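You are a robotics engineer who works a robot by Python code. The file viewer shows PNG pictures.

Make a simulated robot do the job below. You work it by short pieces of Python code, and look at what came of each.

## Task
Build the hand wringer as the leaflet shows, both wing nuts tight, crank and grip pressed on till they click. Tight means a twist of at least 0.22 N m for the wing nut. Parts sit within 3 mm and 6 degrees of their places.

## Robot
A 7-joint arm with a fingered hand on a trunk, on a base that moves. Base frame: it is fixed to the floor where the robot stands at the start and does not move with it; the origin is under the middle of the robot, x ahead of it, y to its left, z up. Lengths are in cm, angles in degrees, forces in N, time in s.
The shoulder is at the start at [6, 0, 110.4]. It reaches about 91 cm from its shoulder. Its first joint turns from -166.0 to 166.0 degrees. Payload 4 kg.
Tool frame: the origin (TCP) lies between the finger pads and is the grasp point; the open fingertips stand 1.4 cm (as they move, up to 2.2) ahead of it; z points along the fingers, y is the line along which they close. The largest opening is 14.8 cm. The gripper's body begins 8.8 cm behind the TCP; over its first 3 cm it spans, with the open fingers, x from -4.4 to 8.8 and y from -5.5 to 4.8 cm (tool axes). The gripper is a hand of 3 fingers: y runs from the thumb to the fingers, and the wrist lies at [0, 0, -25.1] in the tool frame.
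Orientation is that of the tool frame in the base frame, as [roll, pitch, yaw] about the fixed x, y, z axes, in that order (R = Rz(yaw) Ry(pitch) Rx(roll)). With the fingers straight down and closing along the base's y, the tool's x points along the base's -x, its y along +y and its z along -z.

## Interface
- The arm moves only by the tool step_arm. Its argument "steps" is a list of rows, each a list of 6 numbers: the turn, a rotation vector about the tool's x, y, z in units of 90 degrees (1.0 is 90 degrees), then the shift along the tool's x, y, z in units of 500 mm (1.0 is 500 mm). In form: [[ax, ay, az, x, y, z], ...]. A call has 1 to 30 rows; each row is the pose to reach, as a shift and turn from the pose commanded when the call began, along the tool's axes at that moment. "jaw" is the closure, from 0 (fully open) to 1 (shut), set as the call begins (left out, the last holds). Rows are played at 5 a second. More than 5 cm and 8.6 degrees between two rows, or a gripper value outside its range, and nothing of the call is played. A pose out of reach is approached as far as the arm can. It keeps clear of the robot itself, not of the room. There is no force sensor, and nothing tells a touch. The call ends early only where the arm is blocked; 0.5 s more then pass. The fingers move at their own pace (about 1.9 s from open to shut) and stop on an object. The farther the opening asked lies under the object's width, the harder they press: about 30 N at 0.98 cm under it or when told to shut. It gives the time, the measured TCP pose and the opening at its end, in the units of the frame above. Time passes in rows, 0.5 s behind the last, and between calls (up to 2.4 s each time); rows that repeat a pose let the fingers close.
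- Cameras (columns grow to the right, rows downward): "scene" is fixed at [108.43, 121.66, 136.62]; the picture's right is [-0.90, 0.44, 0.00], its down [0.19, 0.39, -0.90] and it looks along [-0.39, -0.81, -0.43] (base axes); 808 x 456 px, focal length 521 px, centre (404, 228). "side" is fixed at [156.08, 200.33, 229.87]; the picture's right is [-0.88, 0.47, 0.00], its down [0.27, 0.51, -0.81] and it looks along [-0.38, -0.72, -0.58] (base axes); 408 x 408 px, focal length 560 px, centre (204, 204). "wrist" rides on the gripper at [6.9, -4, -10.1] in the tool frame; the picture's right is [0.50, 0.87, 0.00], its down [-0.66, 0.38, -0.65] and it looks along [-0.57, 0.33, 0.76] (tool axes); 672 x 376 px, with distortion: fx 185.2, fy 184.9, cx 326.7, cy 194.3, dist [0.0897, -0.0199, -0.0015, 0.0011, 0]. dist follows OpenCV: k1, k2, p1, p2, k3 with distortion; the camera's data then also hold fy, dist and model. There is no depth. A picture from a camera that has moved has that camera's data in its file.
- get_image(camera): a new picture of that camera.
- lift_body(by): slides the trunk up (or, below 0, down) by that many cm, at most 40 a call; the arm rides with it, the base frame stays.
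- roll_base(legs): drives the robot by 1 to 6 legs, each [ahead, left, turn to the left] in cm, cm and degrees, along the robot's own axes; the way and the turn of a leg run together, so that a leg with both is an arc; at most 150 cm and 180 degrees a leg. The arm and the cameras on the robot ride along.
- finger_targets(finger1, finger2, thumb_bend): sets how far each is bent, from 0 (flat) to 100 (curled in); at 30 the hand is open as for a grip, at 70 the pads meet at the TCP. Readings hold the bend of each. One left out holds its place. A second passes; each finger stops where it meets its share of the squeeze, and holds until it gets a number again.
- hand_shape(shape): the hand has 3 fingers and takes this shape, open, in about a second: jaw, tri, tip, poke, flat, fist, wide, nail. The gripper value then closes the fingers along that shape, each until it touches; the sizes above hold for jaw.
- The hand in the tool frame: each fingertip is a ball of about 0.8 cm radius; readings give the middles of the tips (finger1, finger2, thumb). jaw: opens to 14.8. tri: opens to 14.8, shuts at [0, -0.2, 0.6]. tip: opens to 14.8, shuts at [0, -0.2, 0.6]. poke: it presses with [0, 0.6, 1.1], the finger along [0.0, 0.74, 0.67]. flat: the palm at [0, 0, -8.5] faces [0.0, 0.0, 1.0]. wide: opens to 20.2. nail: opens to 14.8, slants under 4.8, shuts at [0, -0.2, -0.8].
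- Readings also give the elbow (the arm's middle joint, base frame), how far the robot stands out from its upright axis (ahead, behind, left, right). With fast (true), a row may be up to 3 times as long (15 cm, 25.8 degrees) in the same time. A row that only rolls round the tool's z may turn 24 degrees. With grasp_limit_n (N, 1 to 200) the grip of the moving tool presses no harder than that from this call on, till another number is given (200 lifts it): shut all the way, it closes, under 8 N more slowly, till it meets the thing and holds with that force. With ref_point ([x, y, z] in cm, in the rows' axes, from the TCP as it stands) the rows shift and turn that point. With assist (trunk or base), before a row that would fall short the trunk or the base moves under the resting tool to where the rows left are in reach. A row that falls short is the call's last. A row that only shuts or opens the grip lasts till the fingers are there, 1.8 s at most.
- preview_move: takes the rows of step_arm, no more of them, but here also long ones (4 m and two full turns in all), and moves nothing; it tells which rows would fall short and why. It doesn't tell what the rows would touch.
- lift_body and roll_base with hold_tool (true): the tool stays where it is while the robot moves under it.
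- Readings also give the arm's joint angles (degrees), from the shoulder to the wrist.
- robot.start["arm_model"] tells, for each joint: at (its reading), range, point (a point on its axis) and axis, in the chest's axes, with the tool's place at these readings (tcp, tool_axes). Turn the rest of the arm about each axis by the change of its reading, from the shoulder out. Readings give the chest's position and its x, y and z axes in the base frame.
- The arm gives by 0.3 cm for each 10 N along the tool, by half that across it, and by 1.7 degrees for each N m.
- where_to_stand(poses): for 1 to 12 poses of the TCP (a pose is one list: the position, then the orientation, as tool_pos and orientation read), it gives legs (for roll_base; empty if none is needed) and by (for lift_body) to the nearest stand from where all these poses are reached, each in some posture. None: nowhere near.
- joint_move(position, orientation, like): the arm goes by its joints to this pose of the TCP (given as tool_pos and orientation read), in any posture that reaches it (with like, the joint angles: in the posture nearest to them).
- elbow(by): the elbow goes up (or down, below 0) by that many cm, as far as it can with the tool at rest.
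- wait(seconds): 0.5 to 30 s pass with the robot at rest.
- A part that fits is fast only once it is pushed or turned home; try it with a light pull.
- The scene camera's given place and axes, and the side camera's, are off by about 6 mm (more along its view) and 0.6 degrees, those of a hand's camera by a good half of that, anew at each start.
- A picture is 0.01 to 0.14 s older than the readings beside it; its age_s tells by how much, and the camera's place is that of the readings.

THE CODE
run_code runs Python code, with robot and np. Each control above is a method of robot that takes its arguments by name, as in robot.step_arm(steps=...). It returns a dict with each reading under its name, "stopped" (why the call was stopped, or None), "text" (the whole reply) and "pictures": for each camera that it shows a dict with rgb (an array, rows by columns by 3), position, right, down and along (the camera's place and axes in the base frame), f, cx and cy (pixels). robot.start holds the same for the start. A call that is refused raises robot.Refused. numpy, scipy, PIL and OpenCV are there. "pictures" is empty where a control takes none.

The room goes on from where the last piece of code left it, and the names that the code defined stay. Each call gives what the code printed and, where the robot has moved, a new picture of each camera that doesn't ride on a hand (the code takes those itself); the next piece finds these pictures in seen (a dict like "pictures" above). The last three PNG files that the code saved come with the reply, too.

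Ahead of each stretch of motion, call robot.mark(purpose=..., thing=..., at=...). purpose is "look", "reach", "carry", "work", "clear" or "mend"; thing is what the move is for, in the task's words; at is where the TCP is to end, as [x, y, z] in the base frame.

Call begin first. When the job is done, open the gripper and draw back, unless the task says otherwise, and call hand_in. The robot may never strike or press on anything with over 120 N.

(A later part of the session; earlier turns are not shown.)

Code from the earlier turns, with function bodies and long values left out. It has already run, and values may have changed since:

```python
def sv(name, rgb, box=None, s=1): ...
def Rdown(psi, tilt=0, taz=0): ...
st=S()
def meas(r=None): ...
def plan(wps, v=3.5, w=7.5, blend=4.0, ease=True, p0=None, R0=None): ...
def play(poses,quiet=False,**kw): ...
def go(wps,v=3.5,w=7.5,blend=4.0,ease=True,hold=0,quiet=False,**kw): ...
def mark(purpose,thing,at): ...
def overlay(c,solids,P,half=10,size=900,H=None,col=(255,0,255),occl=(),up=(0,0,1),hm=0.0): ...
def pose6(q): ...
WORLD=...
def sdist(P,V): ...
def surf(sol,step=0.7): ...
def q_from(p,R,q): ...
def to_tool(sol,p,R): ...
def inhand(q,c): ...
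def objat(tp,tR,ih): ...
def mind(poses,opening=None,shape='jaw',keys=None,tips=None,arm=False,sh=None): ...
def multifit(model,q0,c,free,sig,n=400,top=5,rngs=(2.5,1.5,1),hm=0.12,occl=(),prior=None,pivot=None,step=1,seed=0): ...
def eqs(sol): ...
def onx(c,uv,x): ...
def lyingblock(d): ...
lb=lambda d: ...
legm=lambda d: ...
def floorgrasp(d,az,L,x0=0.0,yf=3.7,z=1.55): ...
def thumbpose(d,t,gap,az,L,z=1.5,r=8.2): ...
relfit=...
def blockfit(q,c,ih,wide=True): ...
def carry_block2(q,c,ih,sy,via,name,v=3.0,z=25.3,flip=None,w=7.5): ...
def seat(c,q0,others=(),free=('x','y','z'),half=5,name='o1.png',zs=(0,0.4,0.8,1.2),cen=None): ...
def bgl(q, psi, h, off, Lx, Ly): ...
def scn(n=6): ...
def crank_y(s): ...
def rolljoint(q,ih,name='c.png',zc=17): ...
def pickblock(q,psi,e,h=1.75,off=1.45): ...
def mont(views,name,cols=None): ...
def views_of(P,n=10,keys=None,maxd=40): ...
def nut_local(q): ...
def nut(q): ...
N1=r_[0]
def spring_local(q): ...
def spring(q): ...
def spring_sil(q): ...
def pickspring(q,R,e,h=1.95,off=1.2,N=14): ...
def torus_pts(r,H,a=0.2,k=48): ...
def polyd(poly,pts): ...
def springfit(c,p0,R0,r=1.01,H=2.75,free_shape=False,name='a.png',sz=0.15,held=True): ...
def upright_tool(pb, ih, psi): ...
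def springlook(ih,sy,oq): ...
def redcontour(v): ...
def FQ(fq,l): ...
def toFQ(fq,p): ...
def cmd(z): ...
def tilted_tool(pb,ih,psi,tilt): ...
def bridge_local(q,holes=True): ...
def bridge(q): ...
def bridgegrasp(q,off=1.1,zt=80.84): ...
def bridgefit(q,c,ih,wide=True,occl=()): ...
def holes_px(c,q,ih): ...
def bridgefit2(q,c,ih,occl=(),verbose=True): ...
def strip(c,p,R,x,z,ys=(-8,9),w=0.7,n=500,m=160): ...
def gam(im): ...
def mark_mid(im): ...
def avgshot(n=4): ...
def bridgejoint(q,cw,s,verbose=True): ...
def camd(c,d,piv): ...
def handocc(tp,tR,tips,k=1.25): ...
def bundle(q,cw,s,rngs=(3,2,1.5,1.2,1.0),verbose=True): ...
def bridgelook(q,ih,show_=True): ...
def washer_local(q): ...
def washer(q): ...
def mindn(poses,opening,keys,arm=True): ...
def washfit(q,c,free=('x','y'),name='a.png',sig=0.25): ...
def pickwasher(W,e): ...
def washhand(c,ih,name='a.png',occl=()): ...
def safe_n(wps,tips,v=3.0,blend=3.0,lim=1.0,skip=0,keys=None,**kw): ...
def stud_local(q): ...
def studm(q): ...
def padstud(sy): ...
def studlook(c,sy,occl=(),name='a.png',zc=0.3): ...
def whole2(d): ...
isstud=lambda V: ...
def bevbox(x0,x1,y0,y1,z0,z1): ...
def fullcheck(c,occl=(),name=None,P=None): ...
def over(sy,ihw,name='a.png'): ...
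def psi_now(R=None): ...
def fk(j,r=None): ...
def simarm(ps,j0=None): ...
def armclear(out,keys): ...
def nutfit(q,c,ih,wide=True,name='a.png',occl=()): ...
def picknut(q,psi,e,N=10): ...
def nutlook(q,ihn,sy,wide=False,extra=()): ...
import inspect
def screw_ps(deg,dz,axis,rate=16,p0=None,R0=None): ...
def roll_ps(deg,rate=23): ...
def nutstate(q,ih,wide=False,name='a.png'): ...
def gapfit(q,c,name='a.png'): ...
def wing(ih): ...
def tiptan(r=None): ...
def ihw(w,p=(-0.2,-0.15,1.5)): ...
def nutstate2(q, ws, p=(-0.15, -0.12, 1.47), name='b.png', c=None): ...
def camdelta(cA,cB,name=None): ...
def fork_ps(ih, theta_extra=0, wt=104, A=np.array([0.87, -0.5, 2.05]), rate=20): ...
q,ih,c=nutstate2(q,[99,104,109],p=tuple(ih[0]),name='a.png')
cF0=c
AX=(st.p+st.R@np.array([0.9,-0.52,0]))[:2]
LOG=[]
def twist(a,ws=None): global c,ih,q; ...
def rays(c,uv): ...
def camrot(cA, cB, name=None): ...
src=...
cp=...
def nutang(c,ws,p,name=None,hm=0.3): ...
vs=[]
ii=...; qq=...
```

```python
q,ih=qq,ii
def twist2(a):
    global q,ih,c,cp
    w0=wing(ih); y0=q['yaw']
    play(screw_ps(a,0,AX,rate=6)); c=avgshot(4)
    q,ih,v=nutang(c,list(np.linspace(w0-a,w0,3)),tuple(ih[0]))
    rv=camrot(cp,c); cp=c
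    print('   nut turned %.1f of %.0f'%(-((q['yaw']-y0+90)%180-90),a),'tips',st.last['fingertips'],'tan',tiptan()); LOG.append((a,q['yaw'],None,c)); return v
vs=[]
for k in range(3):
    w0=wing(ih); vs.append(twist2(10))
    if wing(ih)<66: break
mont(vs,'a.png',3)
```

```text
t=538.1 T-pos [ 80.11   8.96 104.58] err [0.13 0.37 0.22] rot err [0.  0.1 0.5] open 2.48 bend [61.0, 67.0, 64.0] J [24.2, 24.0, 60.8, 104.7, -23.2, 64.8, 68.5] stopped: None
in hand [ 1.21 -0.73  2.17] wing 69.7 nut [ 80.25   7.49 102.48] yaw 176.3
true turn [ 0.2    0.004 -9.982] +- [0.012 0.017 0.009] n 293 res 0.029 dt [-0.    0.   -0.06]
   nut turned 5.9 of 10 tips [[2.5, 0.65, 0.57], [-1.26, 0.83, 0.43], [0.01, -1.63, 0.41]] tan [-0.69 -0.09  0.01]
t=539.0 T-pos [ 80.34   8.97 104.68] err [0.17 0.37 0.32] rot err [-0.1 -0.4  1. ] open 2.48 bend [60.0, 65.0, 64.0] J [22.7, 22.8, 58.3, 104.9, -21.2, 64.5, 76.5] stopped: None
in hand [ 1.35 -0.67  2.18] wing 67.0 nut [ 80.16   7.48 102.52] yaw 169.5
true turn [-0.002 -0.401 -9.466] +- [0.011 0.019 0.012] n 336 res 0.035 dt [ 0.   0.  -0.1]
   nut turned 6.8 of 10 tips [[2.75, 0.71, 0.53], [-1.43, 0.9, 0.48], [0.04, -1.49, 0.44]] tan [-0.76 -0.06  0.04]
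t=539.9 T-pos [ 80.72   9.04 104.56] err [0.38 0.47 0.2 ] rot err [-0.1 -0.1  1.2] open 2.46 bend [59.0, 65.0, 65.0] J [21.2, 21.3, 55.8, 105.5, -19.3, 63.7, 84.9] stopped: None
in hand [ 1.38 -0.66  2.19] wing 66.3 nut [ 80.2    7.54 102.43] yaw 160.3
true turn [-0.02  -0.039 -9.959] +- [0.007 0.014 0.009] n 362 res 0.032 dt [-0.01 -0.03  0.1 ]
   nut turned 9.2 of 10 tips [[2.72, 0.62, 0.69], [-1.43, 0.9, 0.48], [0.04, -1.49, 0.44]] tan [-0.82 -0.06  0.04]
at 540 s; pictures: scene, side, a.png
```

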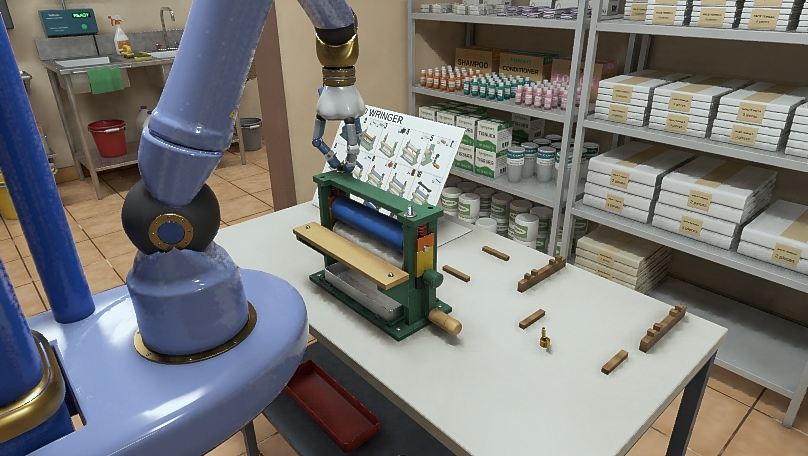

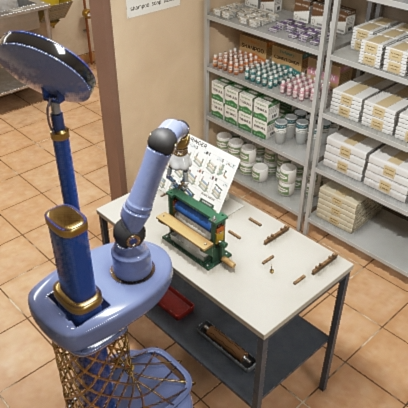

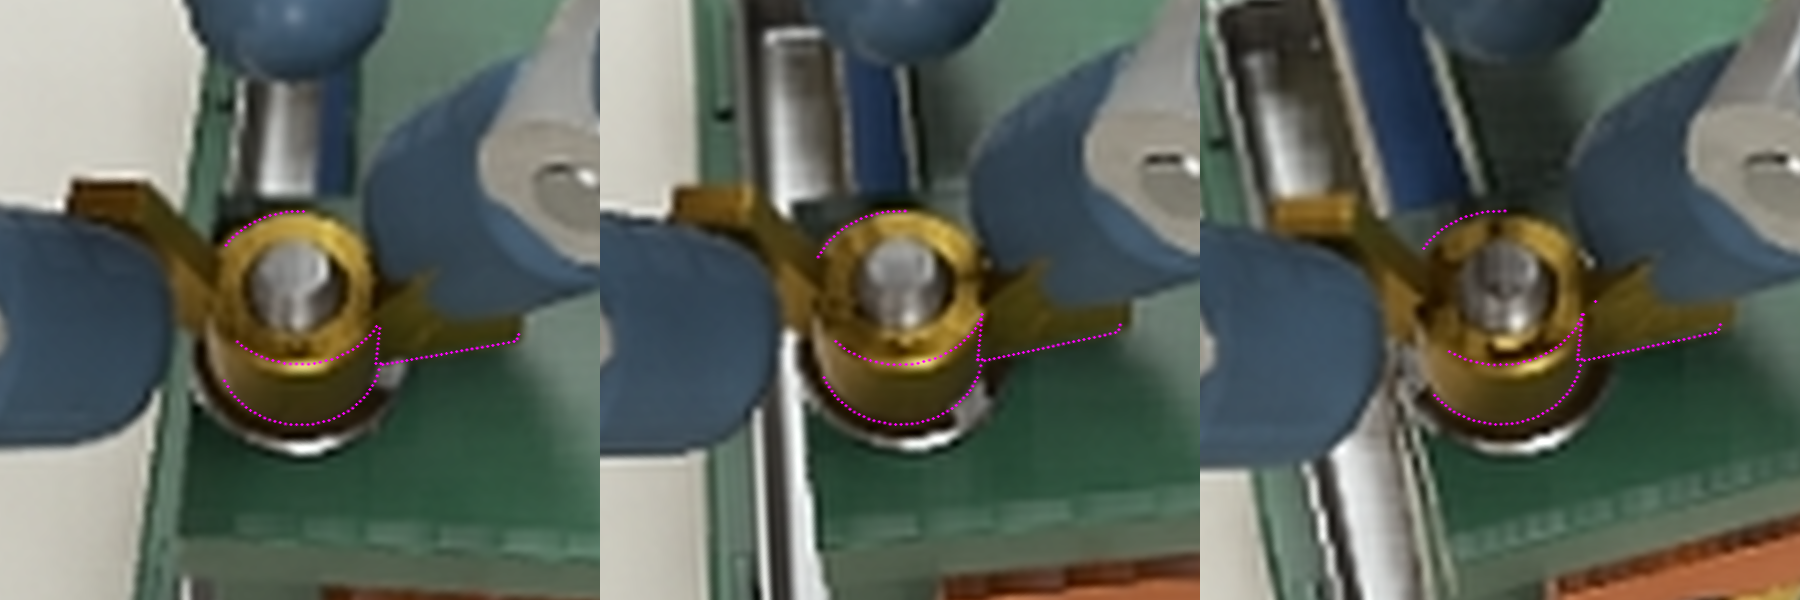

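```python
mark('clear','wing nut',screw_ps(-38,0,AX,rate=8)[-1][0])
play(screw_ps(-38,0,AX,rate=8)); print(st.last['fingertips'])
q,ih,c=nutstate2(q,[98,104,110],p=(0.9,-0.52,2.2))
qL=dict(q)
fq=fullcheck(c,eqs(nut(q)))
print(N1, WORLD.keys())
```

```text
t=541.6 T-pos [ 79.74   8.56 104.59] err [0.08 0.05 0.23] rot err [-0.3 -0.4  0.3] open 2.2 bend [65.0, 66.0, 64.0] J [26.0, 27.2, 64.9, 103.5, -26.3, 66.6, 53.3] stopped: None
[[1.63, 0.92, 0.51], [-1.34, 0.79, 0.49], [0.01, -1.74, 0.44]]
in hand [ 1.09 -0.65  2.16] wing 103.5 nut [ 80.24   7.28 102.56] yaw 160.4 tips [[1.63, 0.92, 0.51], [-1.34, 0.79, 0.49], [0.01, -1.74, 0.44]] tan [-0.02 -0.01  0.01]
x=82.415(0.01) y=19.994(0.01) z=79.955(0.02) yaw=0.473(0.04)
   wrist 1024 med|e|=0.38 
{'x': np.float64(70.84966304484294), 'y': np.float64(51.37185111729093), 'z': np.float64(80.0), 'yaw': np.float64(46.957275099560164), 'r': np.float64(0.819972319495883), 'H': np.float64(1.269670683174831), 't': np.float64(0.41785443897989727), 'R': np.float64(2.0193214301350833), 'z0': np.float64(0.26881813638854496), 'z1': np.float64(1.089398981611111), 'z2': np.float64(2.272922295933898), 'R2': np.float64(1.2874212610413525)} dict_keys(['frame', 'leaflet', 'cradle', 'sticks', 'nut1', 'table', 'tray', 'bsticks', 'board', 'in_kR', 'in_kL', 'in_white', 'in_crank', 'in_yR', 'in_yL', 'in_blue', 'in_oR', 'in_oL', 'in_sL', 'in_sR', 'in_bridge', 'in_studs', 'in_wR', 'in_wL'])
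at 542 s; pictures: scene, side, b.png
```

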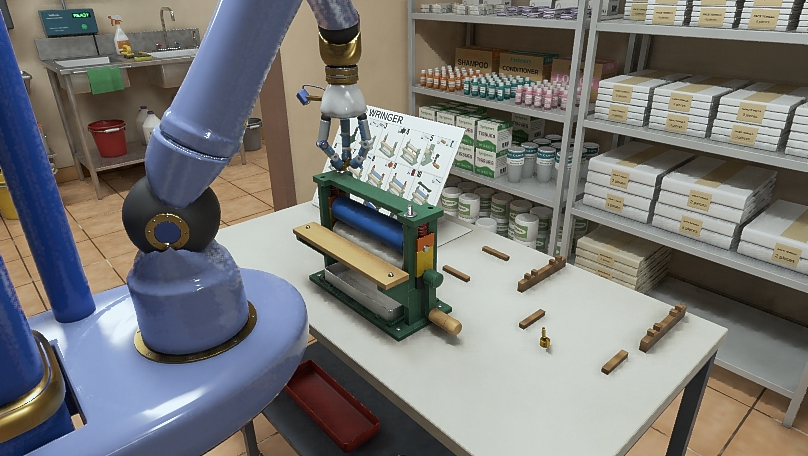

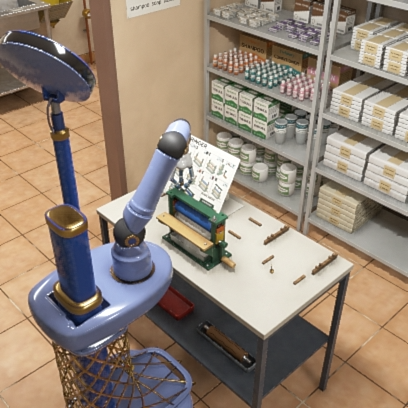

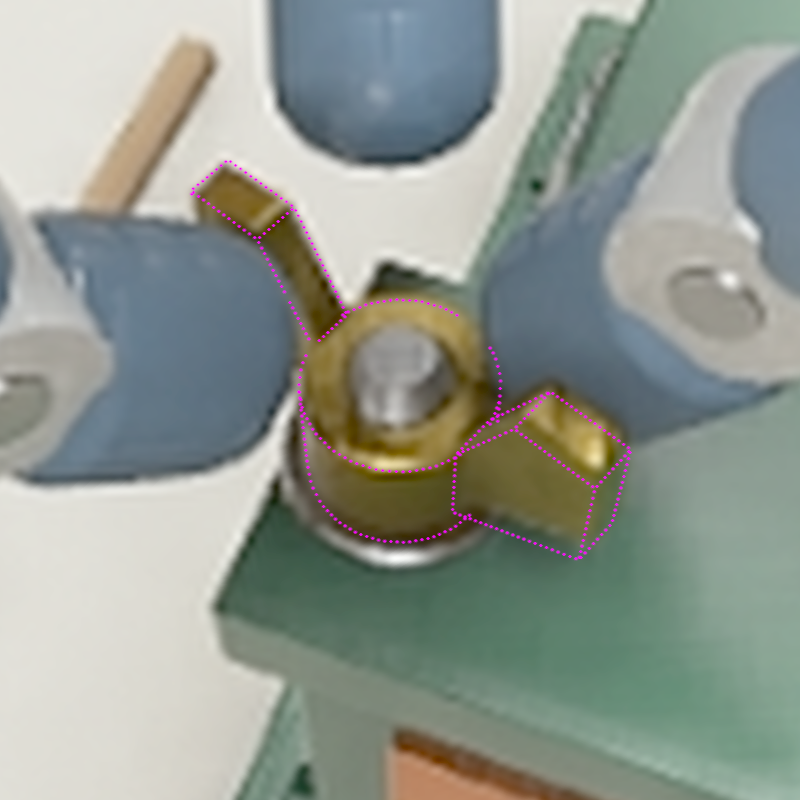

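```python
qL=dict(qL,x=80.24,y=7.48,z=102.58,rx_=0,ry_=0); WORLD['in_nL']=nut(qL)
INK=[k for k in WORLD if k.startswith('in_')]+['frame','board','leaflet']
print(psi_now())
PL={}
for psi in (47,227):
    Rg=Rdown(psi); pg=np.array([N1['x'],N1['y'],81.6+4])+Rg[:,1]*0.2
    ps0=psi_now(); mid=lambda t: Rdown(ps0+(psi-ps0)*t)
    wps=[(st.p+[0,0,5.0],st.R),([75.5,33,108.5],mid(0.55)),([pg[0]+0.6,pg[1]-1.5,98],mid(0.95)),(pg+[0,0,3],Rg),(pg,Rg)]
    ps=plan(wps,v=3.5,w=8,blend=4); out=simarm(ps)
    print(psi,len(ps),out[-1][0].round(0),out[-1][1][3].round(0),armclear(out,INK),mind(ps[3:],opening=4.4,keys=[k for k in WORLD],arm=True),mind([(pg-[0,0,4],Rg)],opening=4.4,keys=['sticks','cradle','bsticks','in_crank']))
    # then on to the right stud
    for pe in (230,260,290,320):
        m2=lambda t: Rdown(psi+(pe-psi)*t)
        w2=[(pg-[0,0,4],Rg),(pg+[0,0,3],Rg),([75,47,107],m2(.5)),([84.5,32.6,109],m2(1)),([84.5,32.6,104.8],m2(1))]
        o2=simarm(plan(w2,p0=pg,R0=Rg),out[-1][0]); print('   ',pe,o2[-1][0].round(0),o2[-1][1][3].round(0),armclear(o2,INK))
    PL[psi]=wps
```

```text
83.46365610149591
47 20 [ 53.  56.  39.  83. -40.  55.  40.] [ 99.  48. 127.] (15.6, 'in_bridge', 19) (2.23, 'nut1', 'f2distal') (3.19, 'sticks', 'thumbdistal')
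    230 [  83.   49.  103.  119.  -48.   80. -103.] [112.  50. 133.] (14.5, 'in_bridge', 1)
    260 [  81.   55.  106.  119.  -52.   85. -128.] [111.  52. 130.] (14.5, 'in_bridge', 1)
    290 [  79.   61.  108.  119.  -56.   90. -155.] [109.  54. 128.] (14.5, 'in_bridge', 1)
    320 [  77.   66.  111.  119.  -59.   95. -182.] [108.  55. 125.] (14.5, 'in_bridge', 1)
227 24 [  67.   76.   74.   85.  -74.   76. -124.] [103.  55. 118.] (15.5, 'in_bridge', 23) (2.23, 'nut1', 'f2distal') (0.69, 'sticks', 'f2distal')
    230 [  82.   50.  103.  119.  -49.   81. -102.] [112.  51. 133.] (14.4, 'in_bridge', 1)
    260 [  81.   55.  106.  119.  -53.   85. -128.] [111.  52. 130.] (14.4, 'in_bridge', 1)
    290 [  79.   60.  108.  119.  -56.   89. -155.] [110.  53. 128.] (14.4, 'in_bridge', 1)
    320 [  77.   64.  110.  119.  -58.   93. -182.] [109.  54. 126.] (14.5, 'in_bridge', 1)
at 542 s; pictures: none, as the robot has not moved
```

```python
wps=PL[47]; ps=plan(wps,v=3.5,w=8,blend=4)
ps=[(st.p+[0,0,0.6],st.R)]+ps
print([p.round(1).tolist() for p,R in ps[:5]], mind(ps[2:],opening=4.4,keys=['in_nL','in_studs','in_bridge']))
mark('reach','wing nut',wps[-1][0]-[0,0,4])
play(ps,jaw=0.703,grasp_limit_n=10)
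c=avgshot(3)
n1=multifit(nut,dict(N1),c,('x','y','yaw'),(0.4,0.4,8),n=300)
sv('a.png',overlay(c,nut(n1),[n1['x'],n1['y'],81],5,800,hm=0.0)['rgb'])
```

```text
[[79.7, 8.5, 105.0], [79.7, 8.5, 106.1], [79.6, 9.2, 108.7], [79.1, 11.9, 109.2], [78.5, 15.2, 109.1]] (2.58, 'in_nL', 'f1distal')
t=546.2 T-pos [70.73 51.25 85.48] err [ 0.03 -0.26 -0.12] rot err [-0.3 -0.3  0.1] open 4.47 bend [58.0, 58.0, 58.0] J [52.7, 56.1, 39.5, 83.5, -39.6, 55.3, 40.3] stopped: None
scores [0.57, 0.57, 0.57, 0.57, 0.57] x=70.87 y=51.38 yaw=47.18
at 546 s; pictures: scene, side, a.png
```

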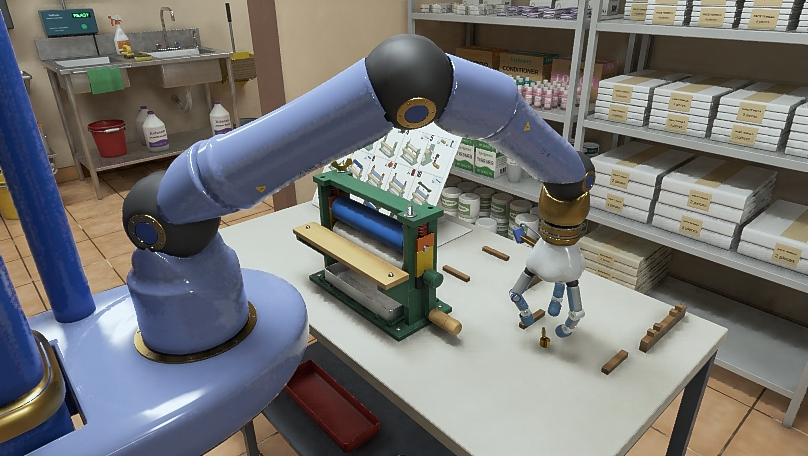

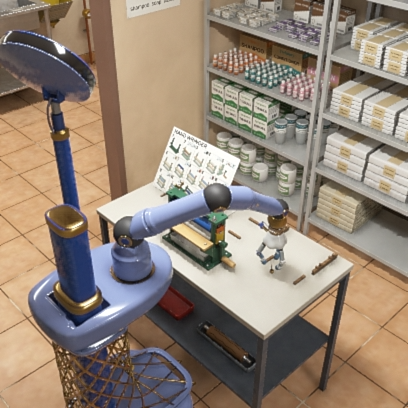

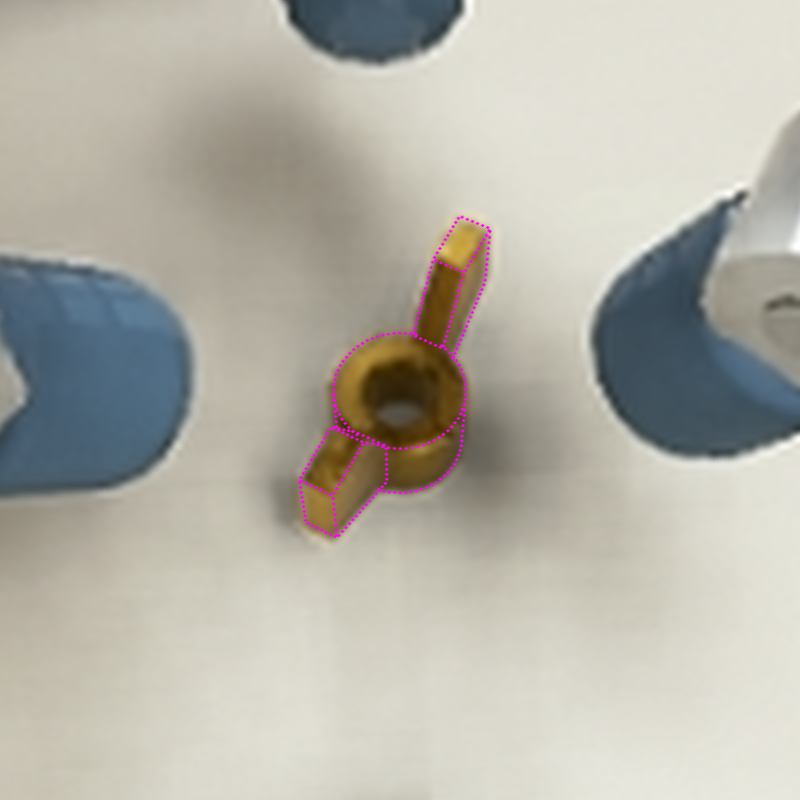

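```python
e=meas()[0]-st.p; e=np.array([e[0],e[1]*0.7,-0.05])
c0,ih=picknut(n1,47.2,e,N=10)
q,ih=nutfit(dict(n1),c0,ih,wide=True,name='a.png')
```

```text
t=547.5 T-pos [70.75 51.72 81.71] err [0.05 0.03 0.06] rot err [-0.2 -0.2 -0.1] open 4.47 bend [58.0, 58.0, 58.0] J [51.3, 60.0, 36.9, 82.4, -41.0, 51.9, 40.5] stopped: None
off target [-0.17  0.12 -0.11]
t=549.2 T-pos [70.74 51.73 81.68] err [0.04 0.03 0.03] rot err [-0.3 -0.2 -0.1] open 1.3 bend [66.0, 67.0, 66.0] J [51.3, 60.0, 36.9, 82.4, -41.0, 51.9, 40.5] stopped: None
[[1.22, 0.66, 0.58], [-1.19, 0.63, 0.74], [-0.03, -1.55, 0.61]]
0.45 {'x': 0.06, 'y': 0.22, 'z': -0.02, 'a': 0.35, 'b': 1.19, 'g': -0.2}
0.45 {'x': 0.06, 'y': 0.22, 'z': -0.02, 'a': 0.35, 'b': 1.21, 'g': -0.19}
0.45 {'x': 0.06, 'y': 0.22, 'z': -0.03, 'a': -0.03, 'b': 1.18, 'g': -0.22}
x=0.071(0.06) y=0.223(0.03) z=-0.039(0.08) a=0.207(1.03) b=1.154(0.94) g=-0.201(0.47)
   wrist 189 med|e|=0.24 
in hand [ 0.05 -0.14  1.75] axis [-0.019 -0.01  -1.   ] wing -179.9
at 549 s; pictures: scene, side, a.png
```

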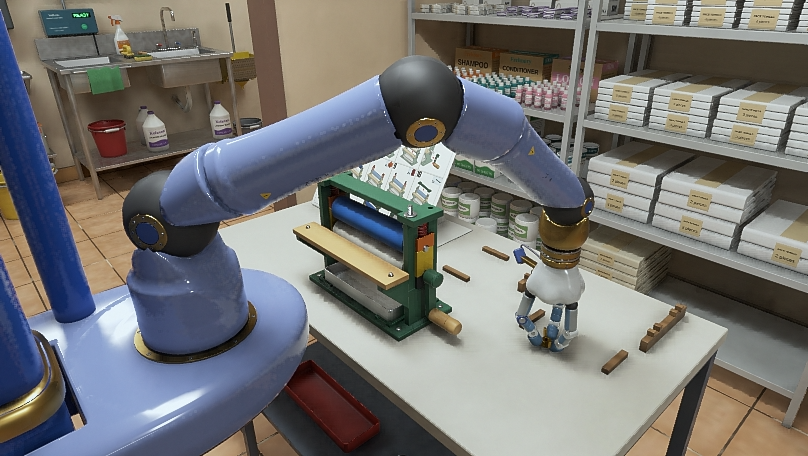

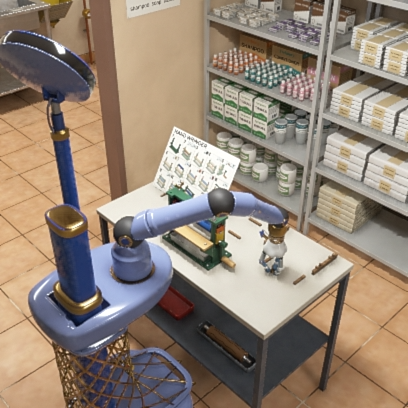

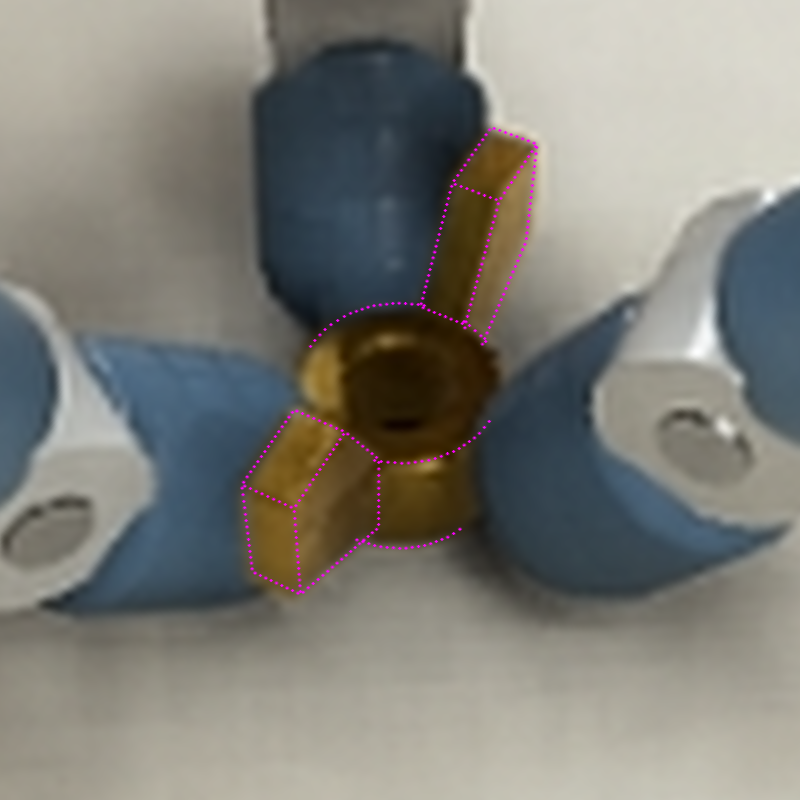

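```python
SR=np.array([84.58,32.54,104.23])
mark('carry','wing nut',SR+[0,0,1.0])
ih=(np.array([0.03,-0.14,1.7]),ih[1])
go([(st.p+[0,0,3.0],None)],v=1.2)
c=avgshot(3); q=q_from(*objat(*c['tool'],ih),q); q,ih=nutfit(q,c,ih,wide=True,name='a.png'); print(st.last['fingertips'])
ihn=ih
```

```text
t=550.5 T-pos [70.64 51.55 84.78] err [-0.06 -0.15  0.13] rot err [-0.3 -0.2 -0.1] open 1.28 bend [67.0, 68.0, 66.0] J [52.7, 57.2, 39.4, 82.9, -40.3, 54.9, 40.3] stopped: None
0.48 {'x': 0.04, 'y': 0.05, 'z': -0.0, 'a': 0.59, 'b': -2.62, 'g': -1.02}
0.48 {'x': 0.03, 'y': 0.05, 'z': 0.01, 'a': 1.17, 'b': -2.63, 'g': -0.96}
0.48 {'x': 0.04, 'y': 0.05, 'z': -0.0, 'a': 0.6, 'b': -2.62, 'g': -1.02}
x=0.056(0.06) y=0.055(0.03) z=-0.018(0.08) a=0.934(0.92) b=-2.876(1.05) g=-1.076(0.49)
   wrist 177 med|e|=0.18 
in hand [-0.09 -0.07  1.72] axis [ 0.031 -0.026 -0.999] wing -178.7
[[1.17, 0.62, 0.58], [-1.07, 0.66, 0.49], [-0.03, -1.44, 0.58]]
at 550 s; pictures: scene, side, a.png
```

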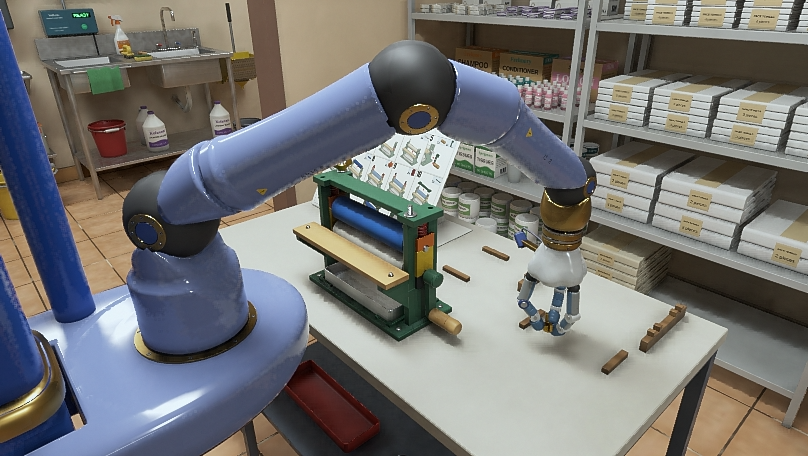

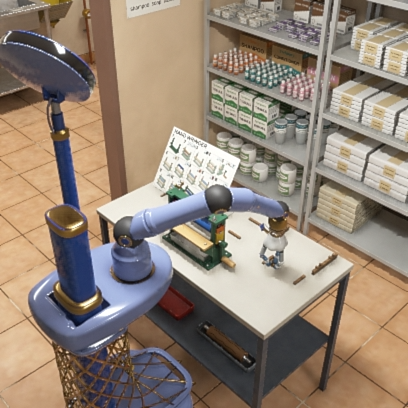

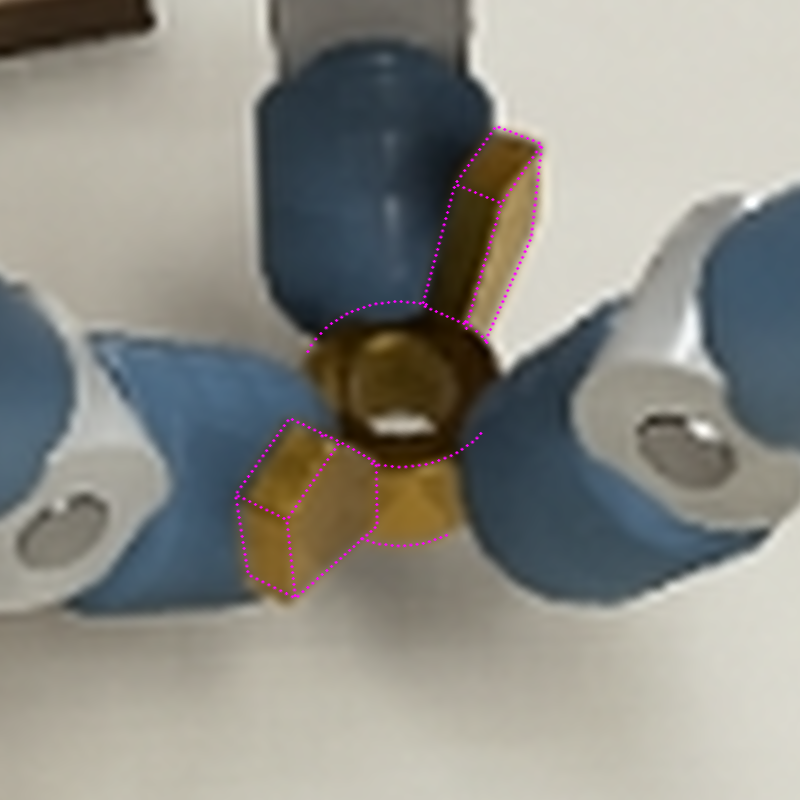

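```python
psi0=psi_now(); pe=290; m2=lambda t: Rdown(psi0+(pe-psi0)*t)
Re=m2(1); pe_=SR+[0,0,1.4]-Re@ihn[0]
wps=[(st.p+[0.5,-0.5,8],m2(0.2)),([74.5,47.5,104],m2(0.5)),([81.5,36.5,110.5],m2(0.8)),(pe_+[0,0,2.2],m2(0.97)),(pe_,Re)]
ps=plan(wps,v=2.5,w=8.2,blend=3); out=simarm(ps)
held=to_tool(surf(nut(q))) if 0 else None
keys=[k for k in WORLD if k!='nut1']
print(len(ps),out[-1][0].round(0),armclear(out,INK),mind(ps,opening=1.3,keys=keys,arm=True))
NB=np.array([p+R@ihn[0] for p,R in ps]); print([round(float(min(sdist(b[None],V)[0] for k in ('in_bridge','in_studs','in_crank','frame') for V in WORLD[k])),1) for b in NB])
if mind(ps,opening=1.3,keys=keys,arm=True)[0]>0.8:
    del WORLD['nut1']
    play(ps)
    q=q_from(*objat(*meas(),ihn),q)
    c,q,ih,d,Sf=nutlook(q,ihn,1,wide=True); print(Sf)
```

```text
31 [  79.   60.  111.  117.  -54.   93. -155.] (15.6, 'in_bridge', 0) (1.81, 'in_studs', 'f2distal')
[14.2, 14.2, 14.3, 14.5, 14.8, 15.1, 15.4, 15.5, 15.6, 15.6, 15.4, 15.3, 15.1, 14.5, 13.8, 12.8, 11.4, 10.1, 9.0, 8.0, 7.2, 6.7, 6.5, 6.4, 5.7, 5.0, 4.3, 3.9, 3.6, 2.3, 1.4]
t=557.5 T-pos [ 84.64  32.61 107.53] err [ 0.03 -0.03  0.18] rot err [-0.2 -0.2  0.1] open 1.3 bend [68.0, 67.0, 66.0] J [78.5, 60.2, 111.7, 116.6, -53.8, 93.8, -155.2] stopped: None
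0.6 {'x': 0.05, 'y': 0.0, 'z': -0.0, 'a': -0.13, 'b': 0.6, 'g': 1.19}
0.59 {'x': 0.05, 'y': 0.0, 'z': -0.0, 'a': -0.12, 'b': 0.61, 'g': 1.19}
0.59 {'x': 0.05, 'y': 0.0, 'z': -0.01, 'a': -0.36, 'b': 0.61, 'g': 1.17}
x=0.048(0.05) y=0.000(0.02) z=-0.000(0.08) a=-0.337(0.84) b=0.701(0.81) g=1.193(0.35)
   wrist 187 med|e|=0.24 
in hand [-0.12 -0.07  1.72] axis [ 0.019 -0.021 -1.   ] wing -179.9
x=82.355(0.00) y=20.202(0.01) z=79.972(0.02) yaw=0.512(0.02)
   wrist 1237 med|e|=0.25 
nut - stud [ 0.05 -0.2   1.65] by fit [ 0.06 -0.23  1.65]
[ 84.543  32.722 104.172]
at 558 s; pictures: scene, side, b.png, a.png
```

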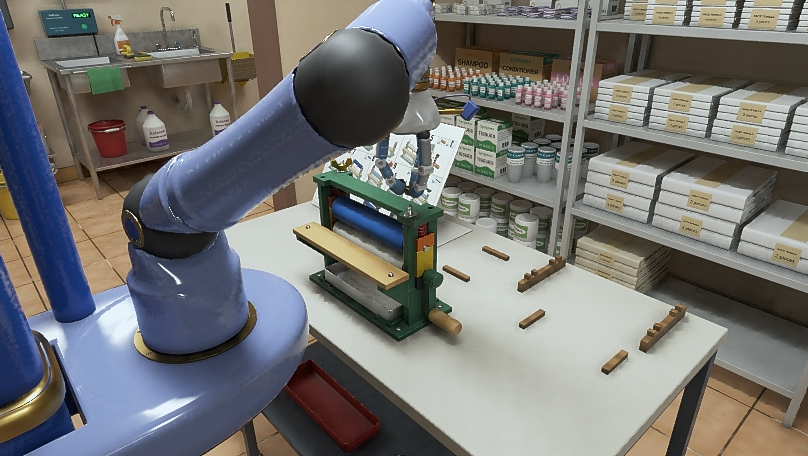

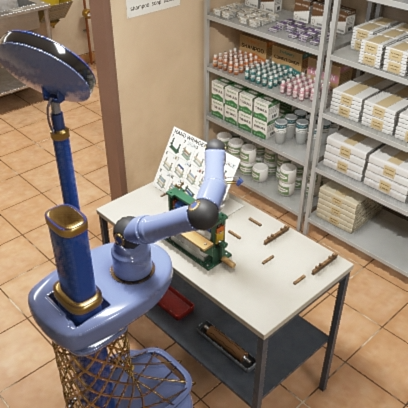

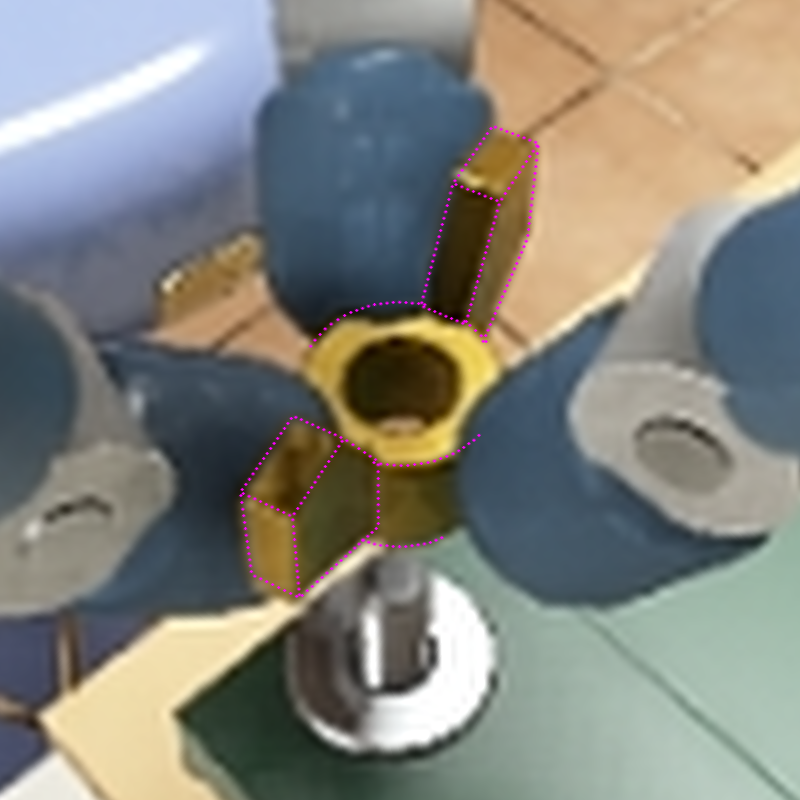

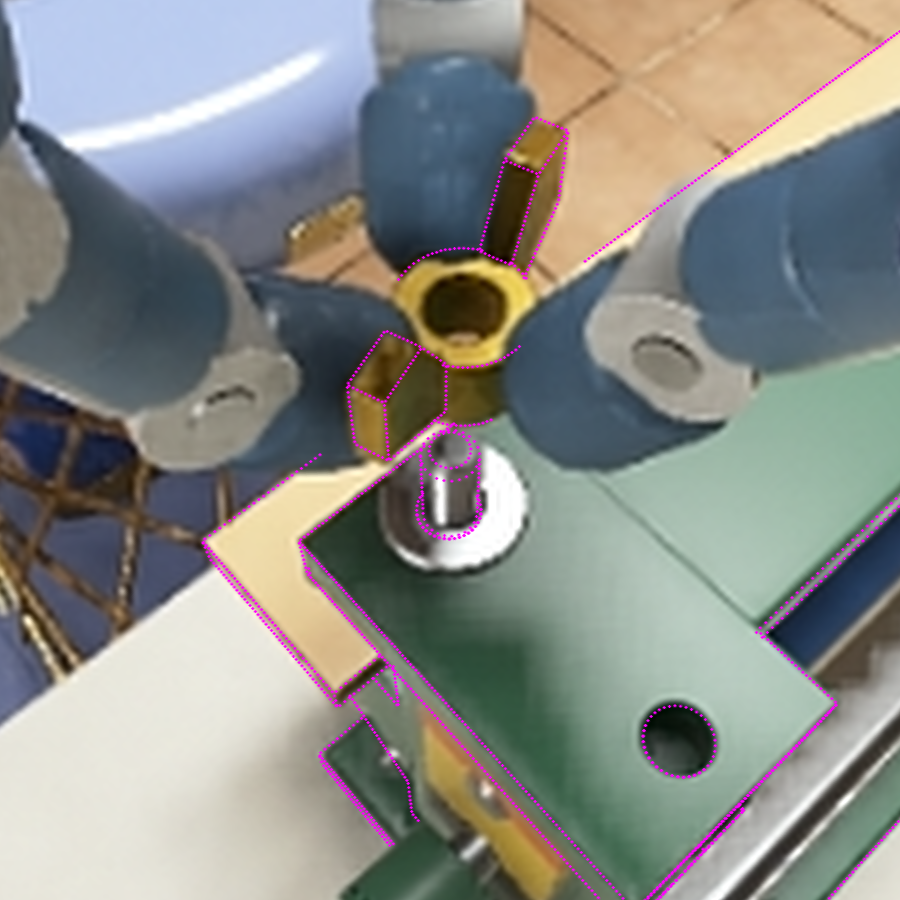

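```python
ihn=(0.5*(ih[0]+ihn[0]),ih[1])
go([(st.p+[-0.05,0.2,-1.35],None)],v=0.7)
q=q_from(*objat(*meas(),ihn),q)
c,q,ih,d,Sf=nutlook(q,ihn,1); print(Sf)
```

```text
t=558.3 T-pos [ 84.55  32.94 106.11] err [-0.01  0.1   0.11] rot err [-0.1 -0.1  0.1] open 1.3 bend [68.0, 67.0, 66.0] J [78.9, 61.2, 110.3, 118.0, -55.2, 92.5, -155.0] stopped: None
0.51 {'x': 0.03, 'y': 0.01, 'z': -0.02, 'a': 0.08, 'b': 0.77, 'g': -0.03}
0.51 {'x': 0.03, 'y': 0.0, 'z': -0.03, 'a': -0.13, 'b': 0.79, 'g': 0.02}
0.51 {'x': 0.03, 'y': 0.0, 'z': -0.03, 'a': -0.5, 'b': 0.82, 'g': 0.02}
x=0.035(0.06) y=0.008(0.03) z=-0.031(0.08) a=0.047(1.07) b=0.925(0.95) g=0.062(0.42)
   wrist 176 med|e|=0.28 
in hand [-0.12 -0.06  1.75] axis [ 0.003 -0.021 -1.   ] wing 180.0
x=82.282(0.01) y=20.188(0.01) z=79.883(0.02) yaw=0.508(0.03)
   wrist 1116 med|e|=0.32 
nut - stud [0.06 0.11 0.34] by fit [0.07 0.1  0.31]
[ 84.471  32.708 104.083]
at 558 s; pictures: scene, side, b.png, a.png
```

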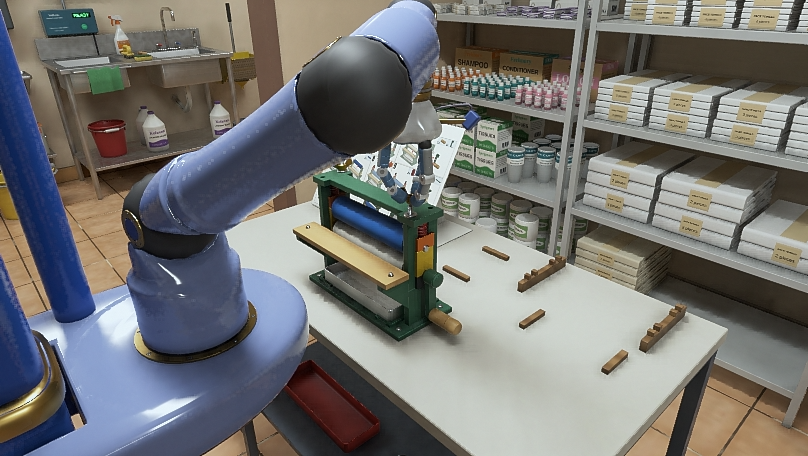

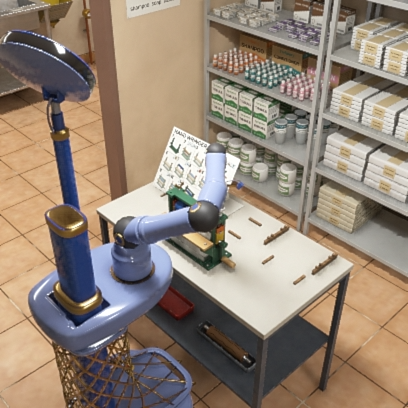

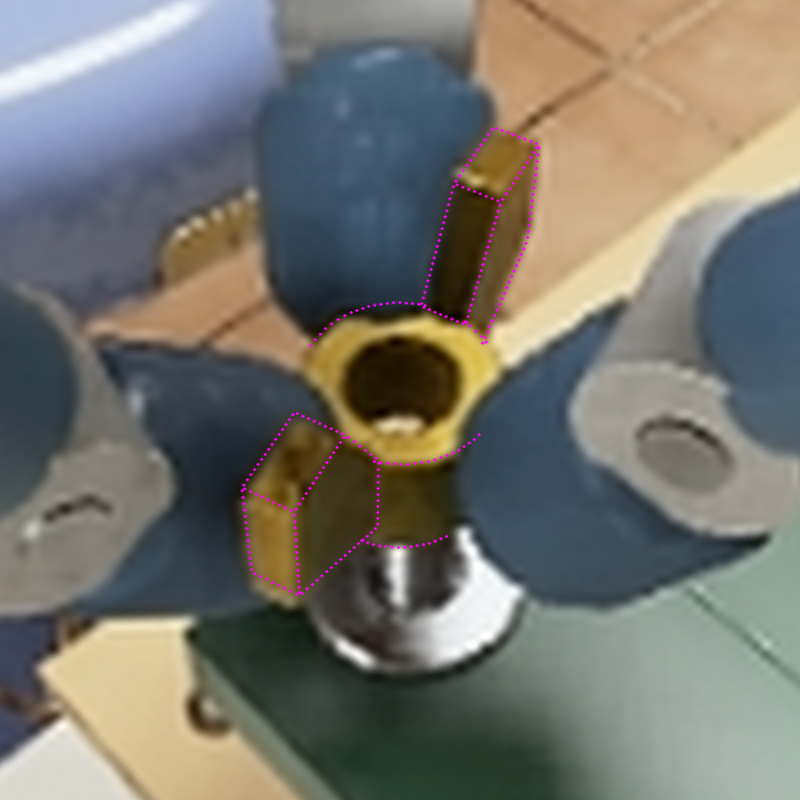

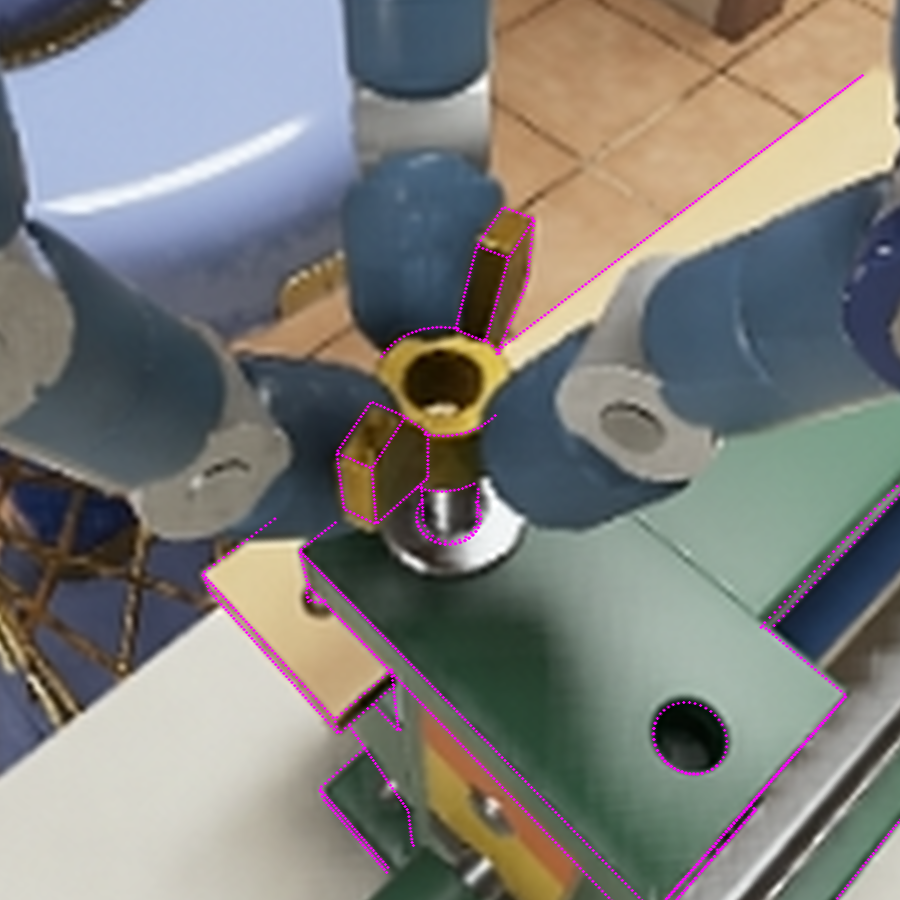

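```python
p0=st.p.copy()
play([(p0+[-0.05,-0.09,-0.15],st.R),(p0+[-0.05,-0.09,-0.4],st.R),(p0+[-0.05,-0.09,-0.7],st.R),(p0+[-0.05,-0.09,-1.0],st.R)])
print(st.last['fingertips'])
q=q_from(*objat(*meas(),ihn),q)
c,q,ih,d,Sf=nutlook(q,ihn,1); print(Sf)
```

```text
t=559.4 T-pos [ 84.48  32.87 105.53] err [-0.03  0.12  0.53] rot err [-0.2  0.2  0.1] open 1.33 bend [67.0, 68.0, 66.0] J [78.8, 61.6, 109.5, 118.7, -56.0, 91.6, -154.8] stopped: None
[[1.05, 0.61, 0.62], [-1.06, 0.56, 0.47], [-0.03, -1.44, 0.58]]
0.42 {'x': 0.02, 'y': 0.01, 'z': 0.03, 'a': -0.51, 'b': -1.58, 'g': 0.17}
0.42 {'x': 0.02, 'y': 0.01, 'z': 0.04, 'a': -0.91, 'b': -1.99, 'g': 0.1}
0.4 {'x': 0.01, 'y': 0.03, 'z': 0.05, 'a': 0.61, 'b': 0.35, 'g': -0.06}
x=-0.003(0.05) y=-0.018(0.03) z=0.110(0.08) a=-0.531(1.10) b=-4.586(0.95) g=0.051(0.45)
   wrist 167 med|e|=0.34 
in hand [-0.19 -0.1   1.6 ] axis [ 0.099 -0.011 -0.995] wing -179.9
x=82.346(0.00) y=20.159(0.01) z=79.911(0.02) yaw=0.505(0.02)
   wrist 1217 med|e|=0.30 
nut - stud [-0.05  0.09 -0.35] by fit [-0.05 -0.   -0.24]
[ 84.536  32.678 104.111]
at 559 s; pictures: scene, side, b.png, a.png
```

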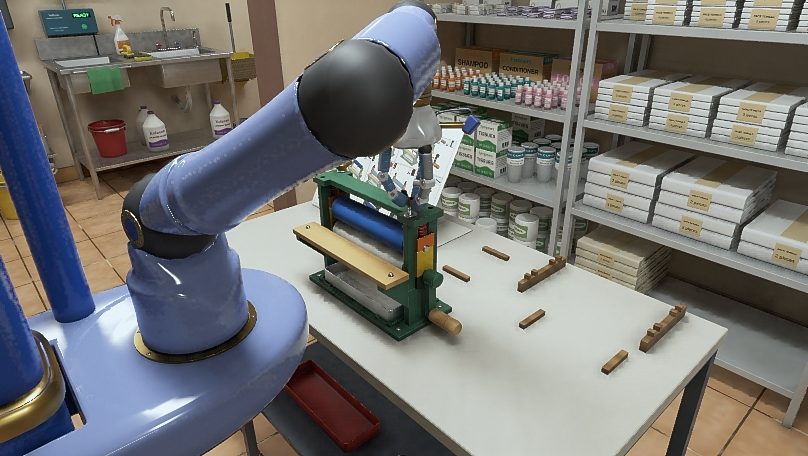

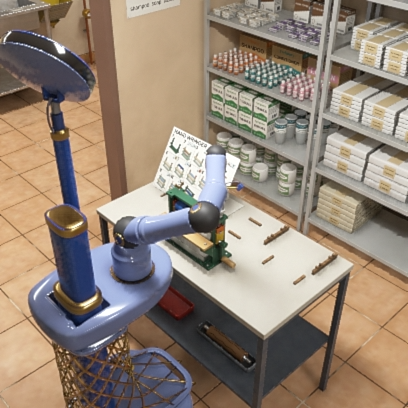

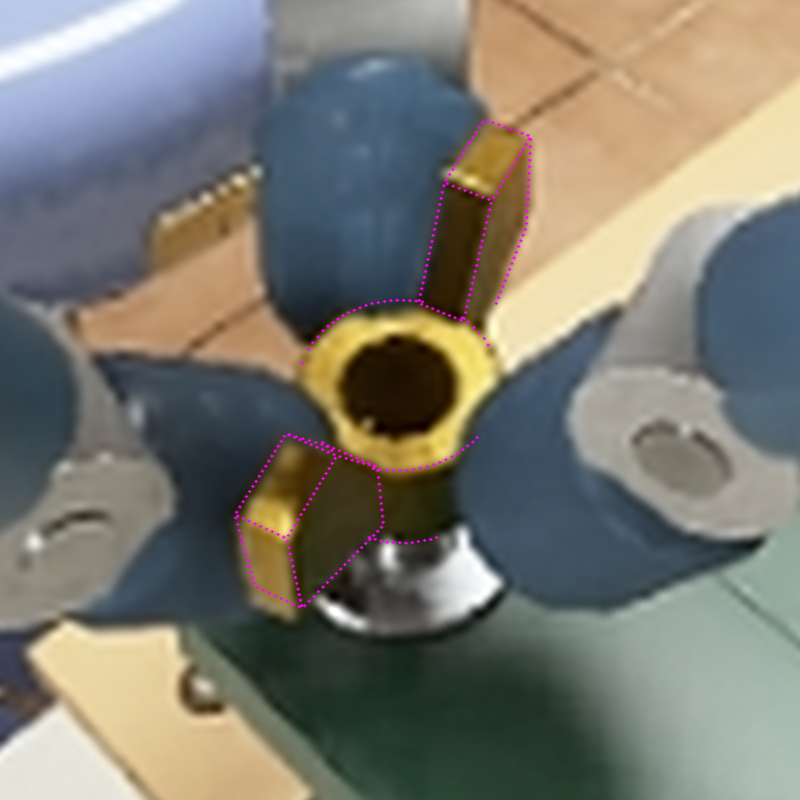

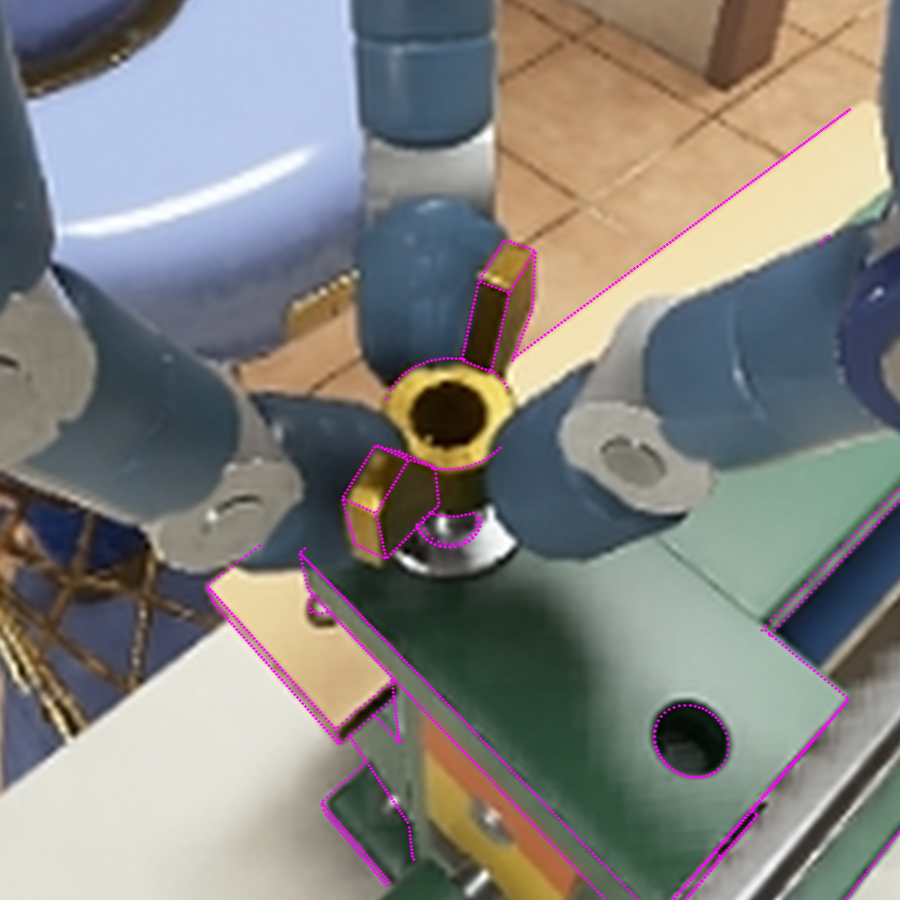

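```python
mark('mend','wing nut',st.p+[0.05,-0.15,0.3])
p0=st.p.copy(); sh=-st.R[:,0]*0.16
play([(p0+sh*0.5+[0,0,0.2],st.R),(p0+sh+[0,0,0.3],st.R)])
print(st.last['fingertips'])
q=q_from(*objat(*meas(),ih),q)
c,q,ih2,d,Sf=nutlook(q,ih,1,wide=True); print(Sf)
```

```text
t=560.0 T-pos [ 84.64  32.82 105.62] err [0.07 0.21 0.32] rot err [-0.1  0.1  0.1] open 1.3 bend [67.0, 68.0, 66.0] J [78.8, 61.5, 109.7, 118.7, -55.8, 91.7, -154.7] stopped: None
[[1.22, 0.59, 0.59], [-1.1, 0.72, 0.49], [-0.03, -1.44, 0.58]]
0.52 {'x': -0.09, 'y': 0.0, 'z': -0.0, 'a': -0.65, 'b': 0.07, 'g': 0.04}
0.52 {'x': -0.1, 'y': -0.0, 'z': 0.01, 'a': -0.31, 'b': 0.1, 'g': 0.07}
0.51 {'x': -0.09, 'y': 0.0, 'z': -0.0, 'a': -0.7, 'b': 0.01, 'g': 0.06}
x=-0.090(0.04) y=-0.001(0.03) z=0.001(0.08) a=-0.666(0.87) b=0.113(0.84) g=0.072(0.41)
   wrist 191 med|e|=0.30 
in hand [-0.1  -0.12  1.61] axis [ 0.097  0.    -0.995] wing -180.0
x=82.402(0.00) y=20.163(0.01) z=79.963(0.02) yaw=0.582(0.02)
   wrist 1199 med|e|=0.27 
nut - stud [-0.02 -0.08 -0.16] by fit [-0.06  0.   -0.17]
[ 84.575  32.686 104.163]
at 560 s; pictures: scene, side, b.png, a.png
```

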